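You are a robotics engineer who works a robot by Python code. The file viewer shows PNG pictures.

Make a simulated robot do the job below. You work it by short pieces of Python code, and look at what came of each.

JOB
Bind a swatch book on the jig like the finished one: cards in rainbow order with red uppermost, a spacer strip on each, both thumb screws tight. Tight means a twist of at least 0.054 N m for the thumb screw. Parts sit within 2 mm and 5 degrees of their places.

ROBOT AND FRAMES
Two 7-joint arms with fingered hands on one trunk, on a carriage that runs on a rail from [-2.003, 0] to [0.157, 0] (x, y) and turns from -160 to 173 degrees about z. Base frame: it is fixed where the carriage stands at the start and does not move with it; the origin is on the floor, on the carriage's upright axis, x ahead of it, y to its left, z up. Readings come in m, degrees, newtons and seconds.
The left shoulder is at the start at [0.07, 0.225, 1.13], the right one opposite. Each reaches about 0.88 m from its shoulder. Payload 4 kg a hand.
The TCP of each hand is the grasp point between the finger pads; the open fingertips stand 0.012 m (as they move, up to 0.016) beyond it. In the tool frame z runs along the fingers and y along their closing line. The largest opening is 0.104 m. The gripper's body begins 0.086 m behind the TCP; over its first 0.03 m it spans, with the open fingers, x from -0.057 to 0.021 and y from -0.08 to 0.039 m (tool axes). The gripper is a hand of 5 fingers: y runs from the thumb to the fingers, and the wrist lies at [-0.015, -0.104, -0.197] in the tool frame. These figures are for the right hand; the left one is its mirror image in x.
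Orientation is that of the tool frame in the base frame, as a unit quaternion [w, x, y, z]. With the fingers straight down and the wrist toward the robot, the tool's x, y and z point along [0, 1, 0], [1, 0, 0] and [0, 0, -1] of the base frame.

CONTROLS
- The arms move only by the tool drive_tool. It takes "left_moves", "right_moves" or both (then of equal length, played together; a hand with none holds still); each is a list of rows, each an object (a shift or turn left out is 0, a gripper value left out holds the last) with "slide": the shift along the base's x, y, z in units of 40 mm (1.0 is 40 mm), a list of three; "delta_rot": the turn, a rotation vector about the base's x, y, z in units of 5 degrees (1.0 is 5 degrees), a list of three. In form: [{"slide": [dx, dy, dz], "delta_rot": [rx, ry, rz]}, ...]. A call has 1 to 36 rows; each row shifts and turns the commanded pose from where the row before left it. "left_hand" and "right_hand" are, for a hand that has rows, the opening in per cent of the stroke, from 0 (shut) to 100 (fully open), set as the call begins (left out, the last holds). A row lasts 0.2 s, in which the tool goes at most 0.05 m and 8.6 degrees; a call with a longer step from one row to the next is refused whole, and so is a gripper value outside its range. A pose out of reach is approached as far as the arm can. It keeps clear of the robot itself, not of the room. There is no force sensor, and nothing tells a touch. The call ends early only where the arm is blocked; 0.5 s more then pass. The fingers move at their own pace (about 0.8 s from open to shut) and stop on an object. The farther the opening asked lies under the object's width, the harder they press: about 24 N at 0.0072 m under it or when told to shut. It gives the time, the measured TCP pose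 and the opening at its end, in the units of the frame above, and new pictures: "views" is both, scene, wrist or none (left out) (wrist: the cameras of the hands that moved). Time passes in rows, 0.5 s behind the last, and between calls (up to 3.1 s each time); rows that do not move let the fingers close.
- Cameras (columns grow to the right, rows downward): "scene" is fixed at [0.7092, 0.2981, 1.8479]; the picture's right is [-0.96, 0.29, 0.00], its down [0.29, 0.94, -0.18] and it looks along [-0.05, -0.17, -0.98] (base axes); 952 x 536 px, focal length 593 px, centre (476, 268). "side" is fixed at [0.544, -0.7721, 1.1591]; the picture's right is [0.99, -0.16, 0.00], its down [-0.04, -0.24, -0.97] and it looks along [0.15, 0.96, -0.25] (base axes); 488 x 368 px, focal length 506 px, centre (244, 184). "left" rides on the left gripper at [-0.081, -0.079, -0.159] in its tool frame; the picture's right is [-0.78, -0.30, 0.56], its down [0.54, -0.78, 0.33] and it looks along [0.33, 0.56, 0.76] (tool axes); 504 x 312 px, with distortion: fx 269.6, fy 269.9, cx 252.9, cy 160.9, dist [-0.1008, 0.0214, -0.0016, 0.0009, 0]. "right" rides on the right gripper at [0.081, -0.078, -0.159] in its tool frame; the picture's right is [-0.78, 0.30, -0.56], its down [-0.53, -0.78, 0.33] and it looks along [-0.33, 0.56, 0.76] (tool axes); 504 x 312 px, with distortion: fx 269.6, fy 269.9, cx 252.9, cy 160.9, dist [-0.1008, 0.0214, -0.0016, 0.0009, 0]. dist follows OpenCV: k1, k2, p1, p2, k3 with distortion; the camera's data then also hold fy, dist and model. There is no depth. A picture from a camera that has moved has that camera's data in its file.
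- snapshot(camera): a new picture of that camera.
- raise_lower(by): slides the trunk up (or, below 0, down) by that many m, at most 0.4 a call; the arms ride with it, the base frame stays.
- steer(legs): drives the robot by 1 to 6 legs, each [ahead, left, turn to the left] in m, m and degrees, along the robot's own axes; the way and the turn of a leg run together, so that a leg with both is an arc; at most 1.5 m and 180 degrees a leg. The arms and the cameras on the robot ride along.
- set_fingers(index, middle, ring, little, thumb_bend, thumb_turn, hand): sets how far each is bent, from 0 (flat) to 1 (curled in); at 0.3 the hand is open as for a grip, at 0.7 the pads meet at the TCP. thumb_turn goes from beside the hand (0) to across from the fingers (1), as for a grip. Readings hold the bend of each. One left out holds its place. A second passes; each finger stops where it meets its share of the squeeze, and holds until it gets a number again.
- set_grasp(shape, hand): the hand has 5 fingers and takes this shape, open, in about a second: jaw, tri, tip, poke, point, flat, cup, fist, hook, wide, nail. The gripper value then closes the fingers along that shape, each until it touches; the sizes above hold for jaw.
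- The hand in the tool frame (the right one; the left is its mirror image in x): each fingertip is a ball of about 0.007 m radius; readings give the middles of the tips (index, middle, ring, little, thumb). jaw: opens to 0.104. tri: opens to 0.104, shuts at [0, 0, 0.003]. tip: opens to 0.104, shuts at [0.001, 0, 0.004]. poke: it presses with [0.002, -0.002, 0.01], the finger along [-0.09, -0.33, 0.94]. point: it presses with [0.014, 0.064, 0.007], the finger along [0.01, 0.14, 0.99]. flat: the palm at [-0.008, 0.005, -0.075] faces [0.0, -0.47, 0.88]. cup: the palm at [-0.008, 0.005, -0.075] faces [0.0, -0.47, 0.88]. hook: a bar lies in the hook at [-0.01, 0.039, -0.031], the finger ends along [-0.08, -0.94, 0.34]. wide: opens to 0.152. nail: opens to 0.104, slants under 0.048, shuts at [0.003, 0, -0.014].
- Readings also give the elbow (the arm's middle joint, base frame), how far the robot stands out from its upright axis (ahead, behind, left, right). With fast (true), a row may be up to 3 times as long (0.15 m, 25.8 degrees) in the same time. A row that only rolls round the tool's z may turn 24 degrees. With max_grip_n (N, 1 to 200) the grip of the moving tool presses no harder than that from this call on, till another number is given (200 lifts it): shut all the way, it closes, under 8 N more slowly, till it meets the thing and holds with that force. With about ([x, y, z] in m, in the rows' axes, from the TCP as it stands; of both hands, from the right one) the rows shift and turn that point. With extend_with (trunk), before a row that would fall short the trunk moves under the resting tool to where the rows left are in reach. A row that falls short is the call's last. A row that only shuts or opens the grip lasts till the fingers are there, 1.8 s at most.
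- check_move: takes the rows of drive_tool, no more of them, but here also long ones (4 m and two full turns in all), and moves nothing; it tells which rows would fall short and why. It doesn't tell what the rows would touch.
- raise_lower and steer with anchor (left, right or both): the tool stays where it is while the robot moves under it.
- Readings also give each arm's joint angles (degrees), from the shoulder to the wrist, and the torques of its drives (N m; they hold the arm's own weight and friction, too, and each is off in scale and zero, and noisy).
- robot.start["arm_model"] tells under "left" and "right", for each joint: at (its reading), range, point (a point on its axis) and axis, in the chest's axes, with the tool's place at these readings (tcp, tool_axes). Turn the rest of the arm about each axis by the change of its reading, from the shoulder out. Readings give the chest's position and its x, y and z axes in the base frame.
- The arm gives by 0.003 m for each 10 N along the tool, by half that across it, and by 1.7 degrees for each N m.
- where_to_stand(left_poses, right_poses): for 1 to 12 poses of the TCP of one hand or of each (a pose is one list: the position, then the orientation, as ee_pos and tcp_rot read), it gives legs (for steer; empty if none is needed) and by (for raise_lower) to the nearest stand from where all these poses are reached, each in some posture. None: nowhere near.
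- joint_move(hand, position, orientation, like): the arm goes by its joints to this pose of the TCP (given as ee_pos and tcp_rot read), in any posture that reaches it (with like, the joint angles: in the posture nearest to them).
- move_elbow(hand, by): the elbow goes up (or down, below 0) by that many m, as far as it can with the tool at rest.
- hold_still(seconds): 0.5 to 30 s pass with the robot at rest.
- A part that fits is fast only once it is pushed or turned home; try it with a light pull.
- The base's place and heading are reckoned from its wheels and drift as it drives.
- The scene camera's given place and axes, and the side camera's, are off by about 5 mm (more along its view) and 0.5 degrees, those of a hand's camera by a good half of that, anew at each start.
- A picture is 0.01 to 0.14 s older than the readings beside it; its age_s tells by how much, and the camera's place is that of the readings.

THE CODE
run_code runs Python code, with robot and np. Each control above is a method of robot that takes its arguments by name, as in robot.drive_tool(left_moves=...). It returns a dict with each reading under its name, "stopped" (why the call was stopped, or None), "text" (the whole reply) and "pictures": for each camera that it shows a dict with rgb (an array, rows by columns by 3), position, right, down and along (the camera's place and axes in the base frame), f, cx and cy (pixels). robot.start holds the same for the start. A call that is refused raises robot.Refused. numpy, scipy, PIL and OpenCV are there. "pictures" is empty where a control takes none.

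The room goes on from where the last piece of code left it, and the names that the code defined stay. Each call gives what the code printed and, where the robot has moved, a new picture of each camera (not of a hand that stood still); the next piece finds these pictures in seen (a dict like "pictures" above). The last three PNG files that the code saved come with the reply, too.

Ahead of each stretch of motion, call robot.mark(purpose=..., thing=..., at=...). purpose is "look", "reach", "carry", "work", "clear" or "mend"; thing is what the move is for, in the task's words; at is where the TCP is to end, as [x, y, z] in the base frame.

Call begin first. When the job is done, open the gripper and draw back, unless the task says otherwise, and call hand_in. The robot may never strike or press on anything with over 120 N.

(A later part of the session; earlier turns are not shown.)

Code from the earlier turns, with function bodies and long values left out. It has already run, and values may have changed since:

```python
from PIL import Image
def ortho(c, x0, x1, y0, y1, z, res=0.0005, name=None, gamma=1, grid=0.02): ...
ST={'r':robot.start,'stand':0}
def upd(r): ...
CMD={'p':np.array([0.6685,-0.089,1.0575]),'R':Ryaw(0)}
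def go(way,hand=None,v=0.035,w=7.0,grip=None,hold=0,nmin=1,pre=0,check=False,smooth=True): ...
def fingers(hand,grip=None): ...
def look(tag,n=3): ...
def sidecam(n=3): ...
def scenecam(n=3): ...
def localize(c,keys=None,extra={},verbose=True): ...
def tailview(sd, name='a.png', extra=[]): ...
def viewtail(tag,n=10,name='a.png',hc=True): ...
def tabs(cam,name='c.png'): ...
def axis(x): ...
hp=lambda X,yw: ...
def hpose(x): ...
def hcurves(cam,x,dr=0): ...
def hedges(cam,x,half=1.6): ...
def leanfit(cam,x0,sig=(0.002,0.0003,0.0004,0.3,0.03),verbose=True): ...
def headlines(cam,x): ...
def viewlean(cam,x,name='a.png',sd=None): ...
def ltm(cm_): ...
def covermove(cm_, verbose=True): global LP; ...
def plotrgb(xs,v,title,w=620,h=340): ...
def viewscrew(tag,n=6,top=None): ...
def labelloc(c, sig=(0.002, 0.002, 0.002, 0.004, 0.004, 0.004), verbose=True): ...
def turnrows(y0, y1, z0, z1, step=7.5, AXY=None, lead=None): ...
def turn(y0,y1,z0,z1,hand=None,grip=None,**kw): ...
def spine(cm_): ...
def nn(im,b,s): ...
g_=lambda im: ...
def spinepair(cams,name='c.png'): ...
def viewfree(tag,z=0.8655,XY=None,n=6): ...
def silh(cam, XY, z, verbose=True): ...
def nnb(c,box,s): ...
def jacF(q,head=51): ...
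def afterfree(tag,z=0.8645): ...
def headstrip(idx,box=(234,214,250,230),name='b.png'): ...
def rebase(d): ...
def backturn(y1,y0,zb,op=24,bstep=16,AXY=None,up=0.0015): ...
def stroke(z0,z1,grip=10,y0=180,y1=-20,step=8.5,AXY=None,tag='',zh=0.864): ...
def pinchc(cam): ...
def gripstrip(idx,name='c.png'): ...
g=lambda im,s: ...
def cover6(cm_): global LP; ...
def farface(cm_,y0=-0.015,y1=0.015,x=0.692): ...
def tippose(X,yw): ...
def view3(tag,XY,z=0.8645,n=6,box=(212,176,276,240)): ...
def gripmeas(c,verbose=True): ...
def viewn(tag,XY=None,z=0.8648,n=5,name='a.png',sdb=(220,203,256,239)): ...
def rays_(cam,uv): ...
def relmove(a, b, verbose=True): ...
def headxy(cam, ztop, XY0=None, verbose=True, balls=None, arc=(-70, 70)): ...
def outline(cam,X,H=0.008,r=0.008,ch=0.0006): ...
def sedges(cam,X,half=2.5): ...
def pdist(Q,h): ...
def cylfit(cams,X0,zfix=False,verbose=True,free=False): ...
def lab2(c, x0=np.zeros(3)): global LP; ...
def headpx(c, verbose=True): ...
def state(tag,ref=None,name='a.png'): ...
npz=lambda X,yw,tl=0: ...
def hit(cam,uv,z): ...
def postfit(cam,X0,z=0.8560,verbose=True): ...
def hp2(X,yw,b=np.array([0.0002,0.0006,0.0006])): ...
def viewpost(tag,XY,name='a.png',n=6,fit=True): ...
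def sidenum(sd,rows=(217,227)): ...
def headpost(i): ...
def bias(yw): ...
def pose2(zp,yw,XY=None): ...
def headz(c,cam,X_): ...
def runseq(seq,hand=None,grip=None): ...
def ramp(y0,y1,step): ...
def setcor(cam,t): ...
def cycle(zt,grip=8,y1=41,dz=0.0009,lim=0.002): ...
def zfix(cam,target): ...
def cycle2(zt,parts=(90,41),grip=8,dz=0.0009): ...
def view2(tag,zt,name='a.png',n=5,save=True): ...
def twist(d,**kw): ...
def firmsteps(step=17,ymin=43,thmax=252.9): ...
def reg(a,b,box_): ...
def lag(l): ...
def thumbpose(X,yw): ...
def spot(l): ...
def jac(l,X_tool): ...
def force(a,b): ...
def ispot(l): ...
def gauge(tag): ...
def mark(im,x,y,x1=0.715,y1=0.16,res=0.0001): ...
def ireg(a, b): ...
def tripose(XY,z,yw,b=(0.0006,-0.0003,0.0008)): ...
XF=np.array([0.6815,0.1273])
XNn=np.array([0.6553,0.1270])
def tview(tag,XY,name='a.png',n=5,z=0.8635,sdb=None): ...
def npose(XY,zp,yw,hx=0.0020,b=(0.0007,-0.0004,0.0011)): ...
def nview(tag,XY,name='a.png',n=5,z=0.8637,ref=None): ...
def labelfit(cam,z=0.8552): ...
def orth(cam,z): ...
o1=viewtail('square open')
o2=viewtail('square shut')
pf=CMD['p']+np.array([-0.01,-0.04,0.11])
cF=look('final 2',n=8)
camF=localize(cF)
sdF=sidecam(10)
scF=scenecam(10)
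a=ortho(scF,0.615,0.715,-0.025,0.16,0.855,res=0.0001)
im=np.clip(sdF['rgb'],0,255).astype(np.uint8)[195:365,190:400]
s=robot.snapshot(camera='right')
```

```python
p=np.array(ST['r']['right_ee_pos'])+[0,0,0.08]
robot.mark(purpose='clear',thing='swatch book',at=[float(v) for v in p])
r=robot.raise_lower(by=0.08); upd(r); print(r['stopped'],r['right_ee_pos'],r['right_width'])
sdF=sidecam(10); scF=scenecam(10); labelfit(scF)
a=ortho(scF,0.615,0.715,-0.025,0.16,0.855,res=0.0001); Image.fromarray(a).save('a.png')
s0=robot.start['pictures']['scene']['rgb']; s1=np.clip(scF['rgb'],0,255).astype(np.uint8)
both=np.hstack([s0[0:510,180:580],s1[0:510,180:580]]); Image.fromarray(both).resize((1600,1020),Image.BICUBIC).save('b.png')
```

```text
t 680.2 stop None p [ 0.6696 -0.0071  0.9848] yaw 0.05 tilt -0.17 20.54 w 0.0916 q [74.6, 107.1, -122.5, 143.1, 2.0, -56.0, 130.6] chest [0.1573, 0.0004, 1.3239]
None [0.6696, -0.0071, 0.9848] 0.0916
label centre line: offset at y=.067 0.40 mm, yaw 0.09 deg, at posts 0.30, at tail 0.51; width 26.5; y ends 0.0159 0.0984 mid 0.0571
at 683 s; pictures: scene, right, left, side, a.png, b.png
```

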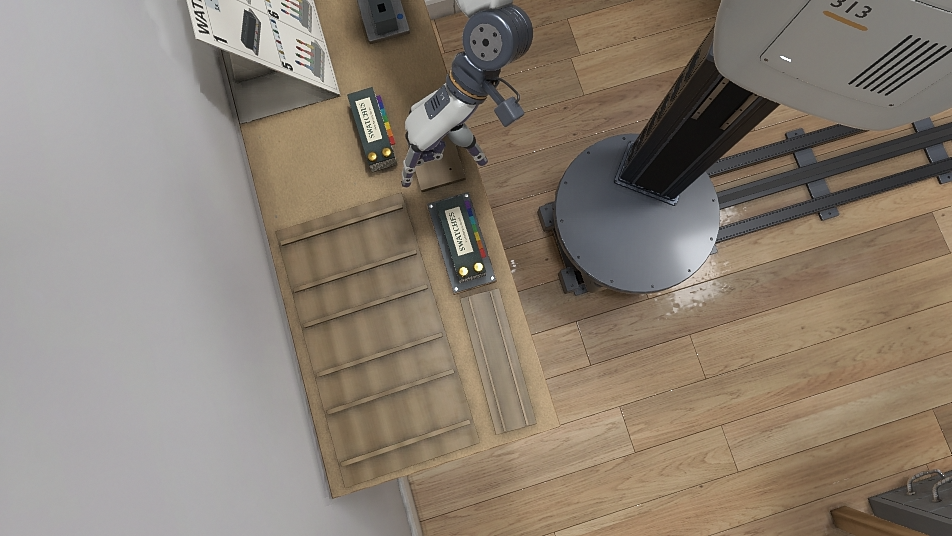

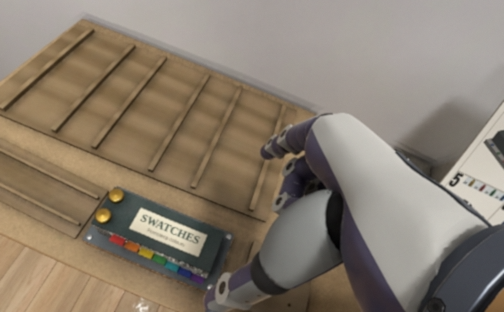

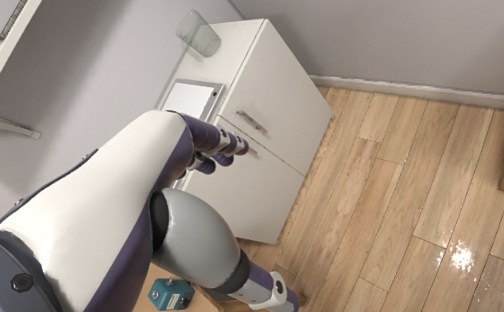

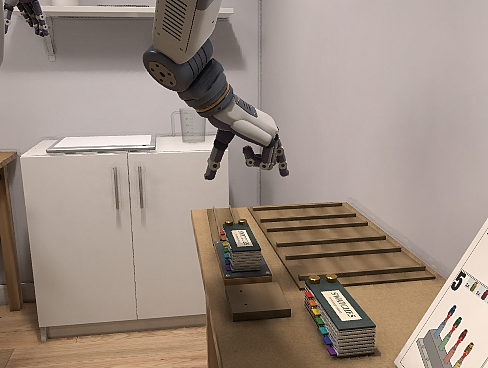

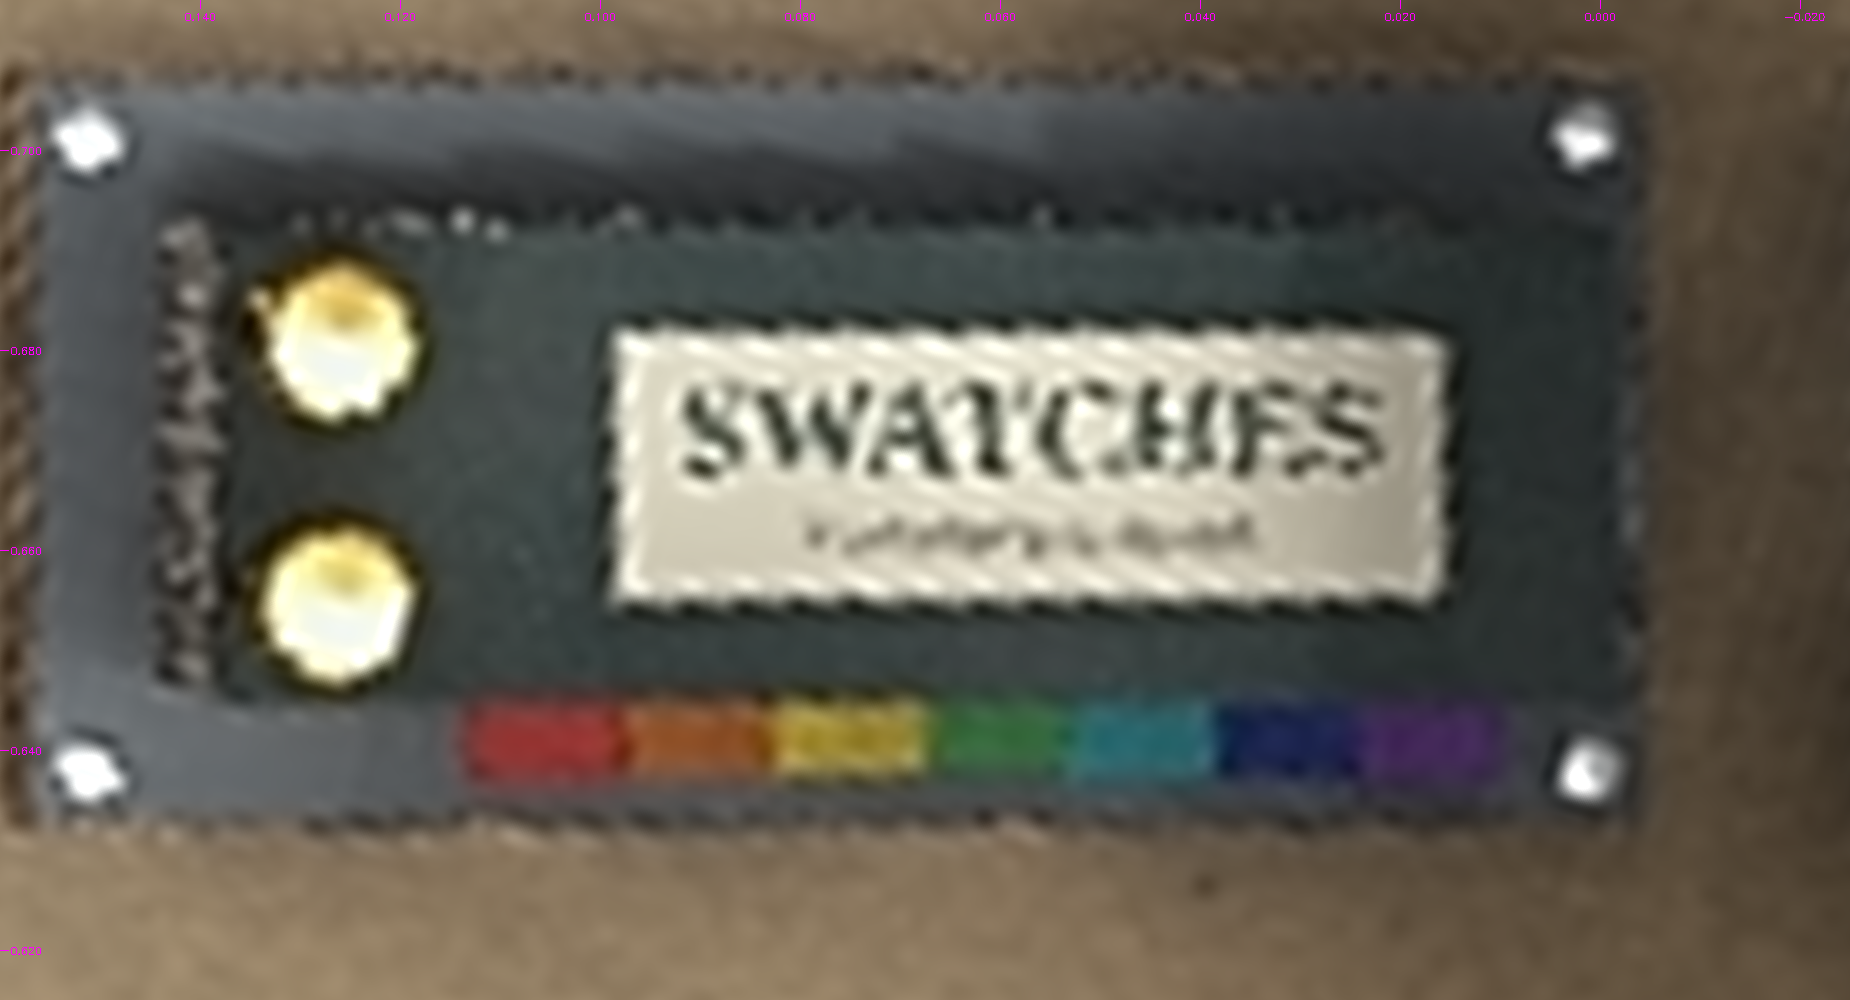

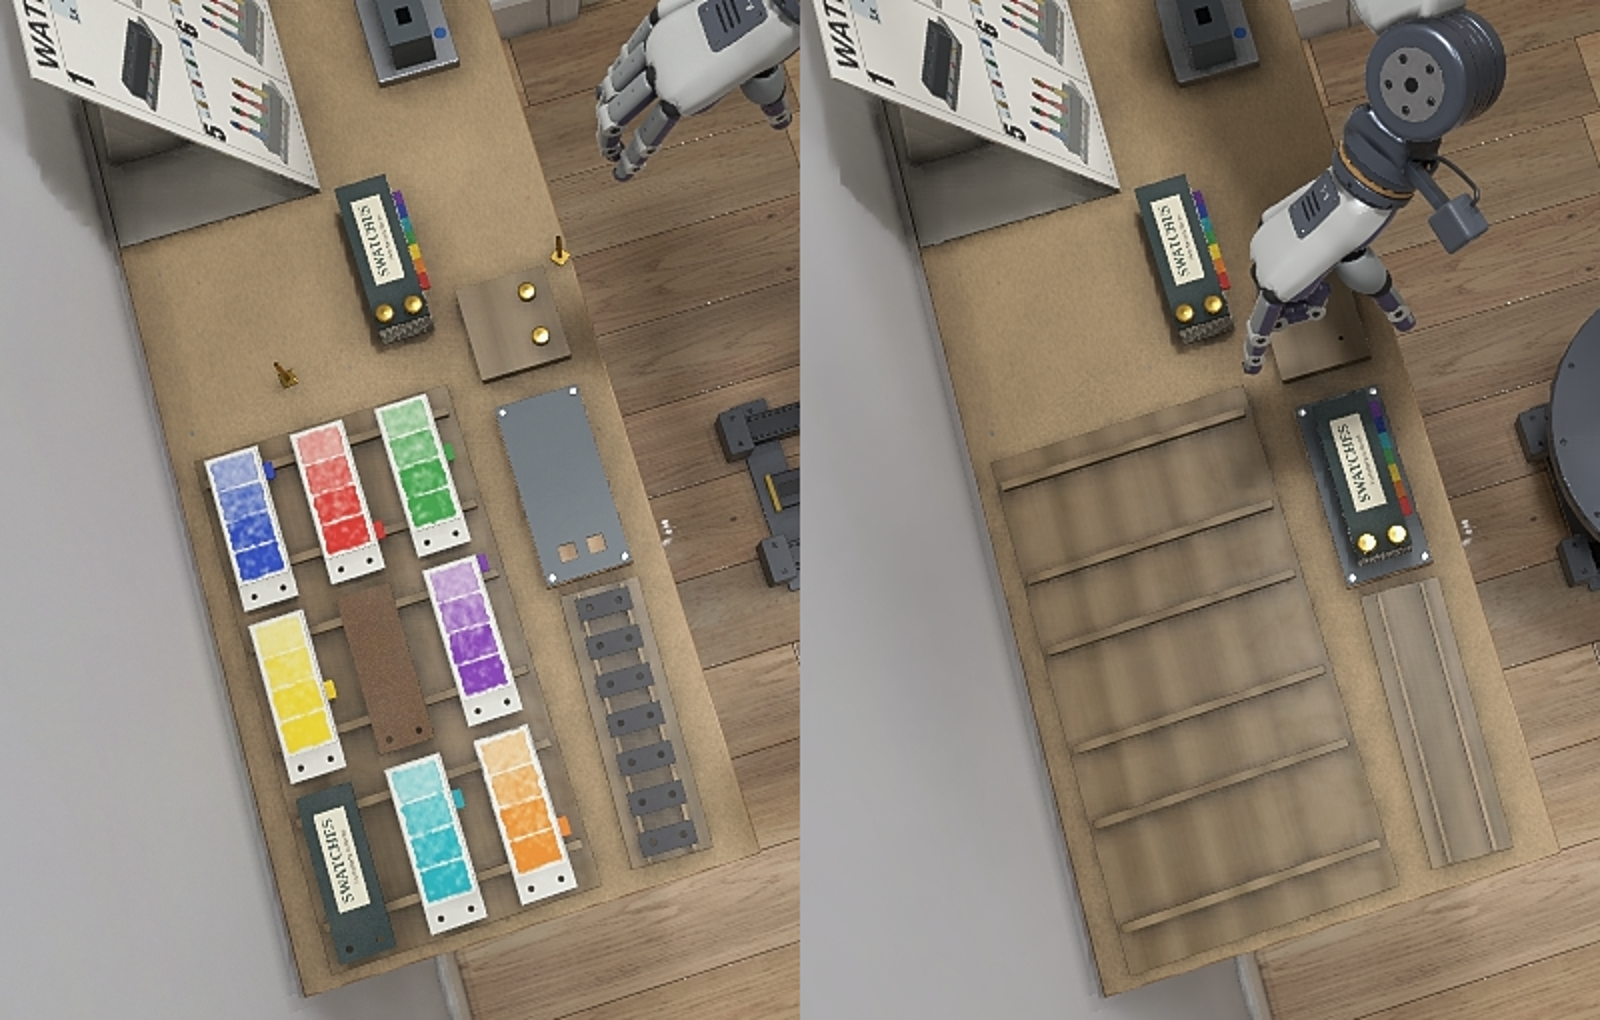

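Request:
hand_in()

```text
Handed in.
```

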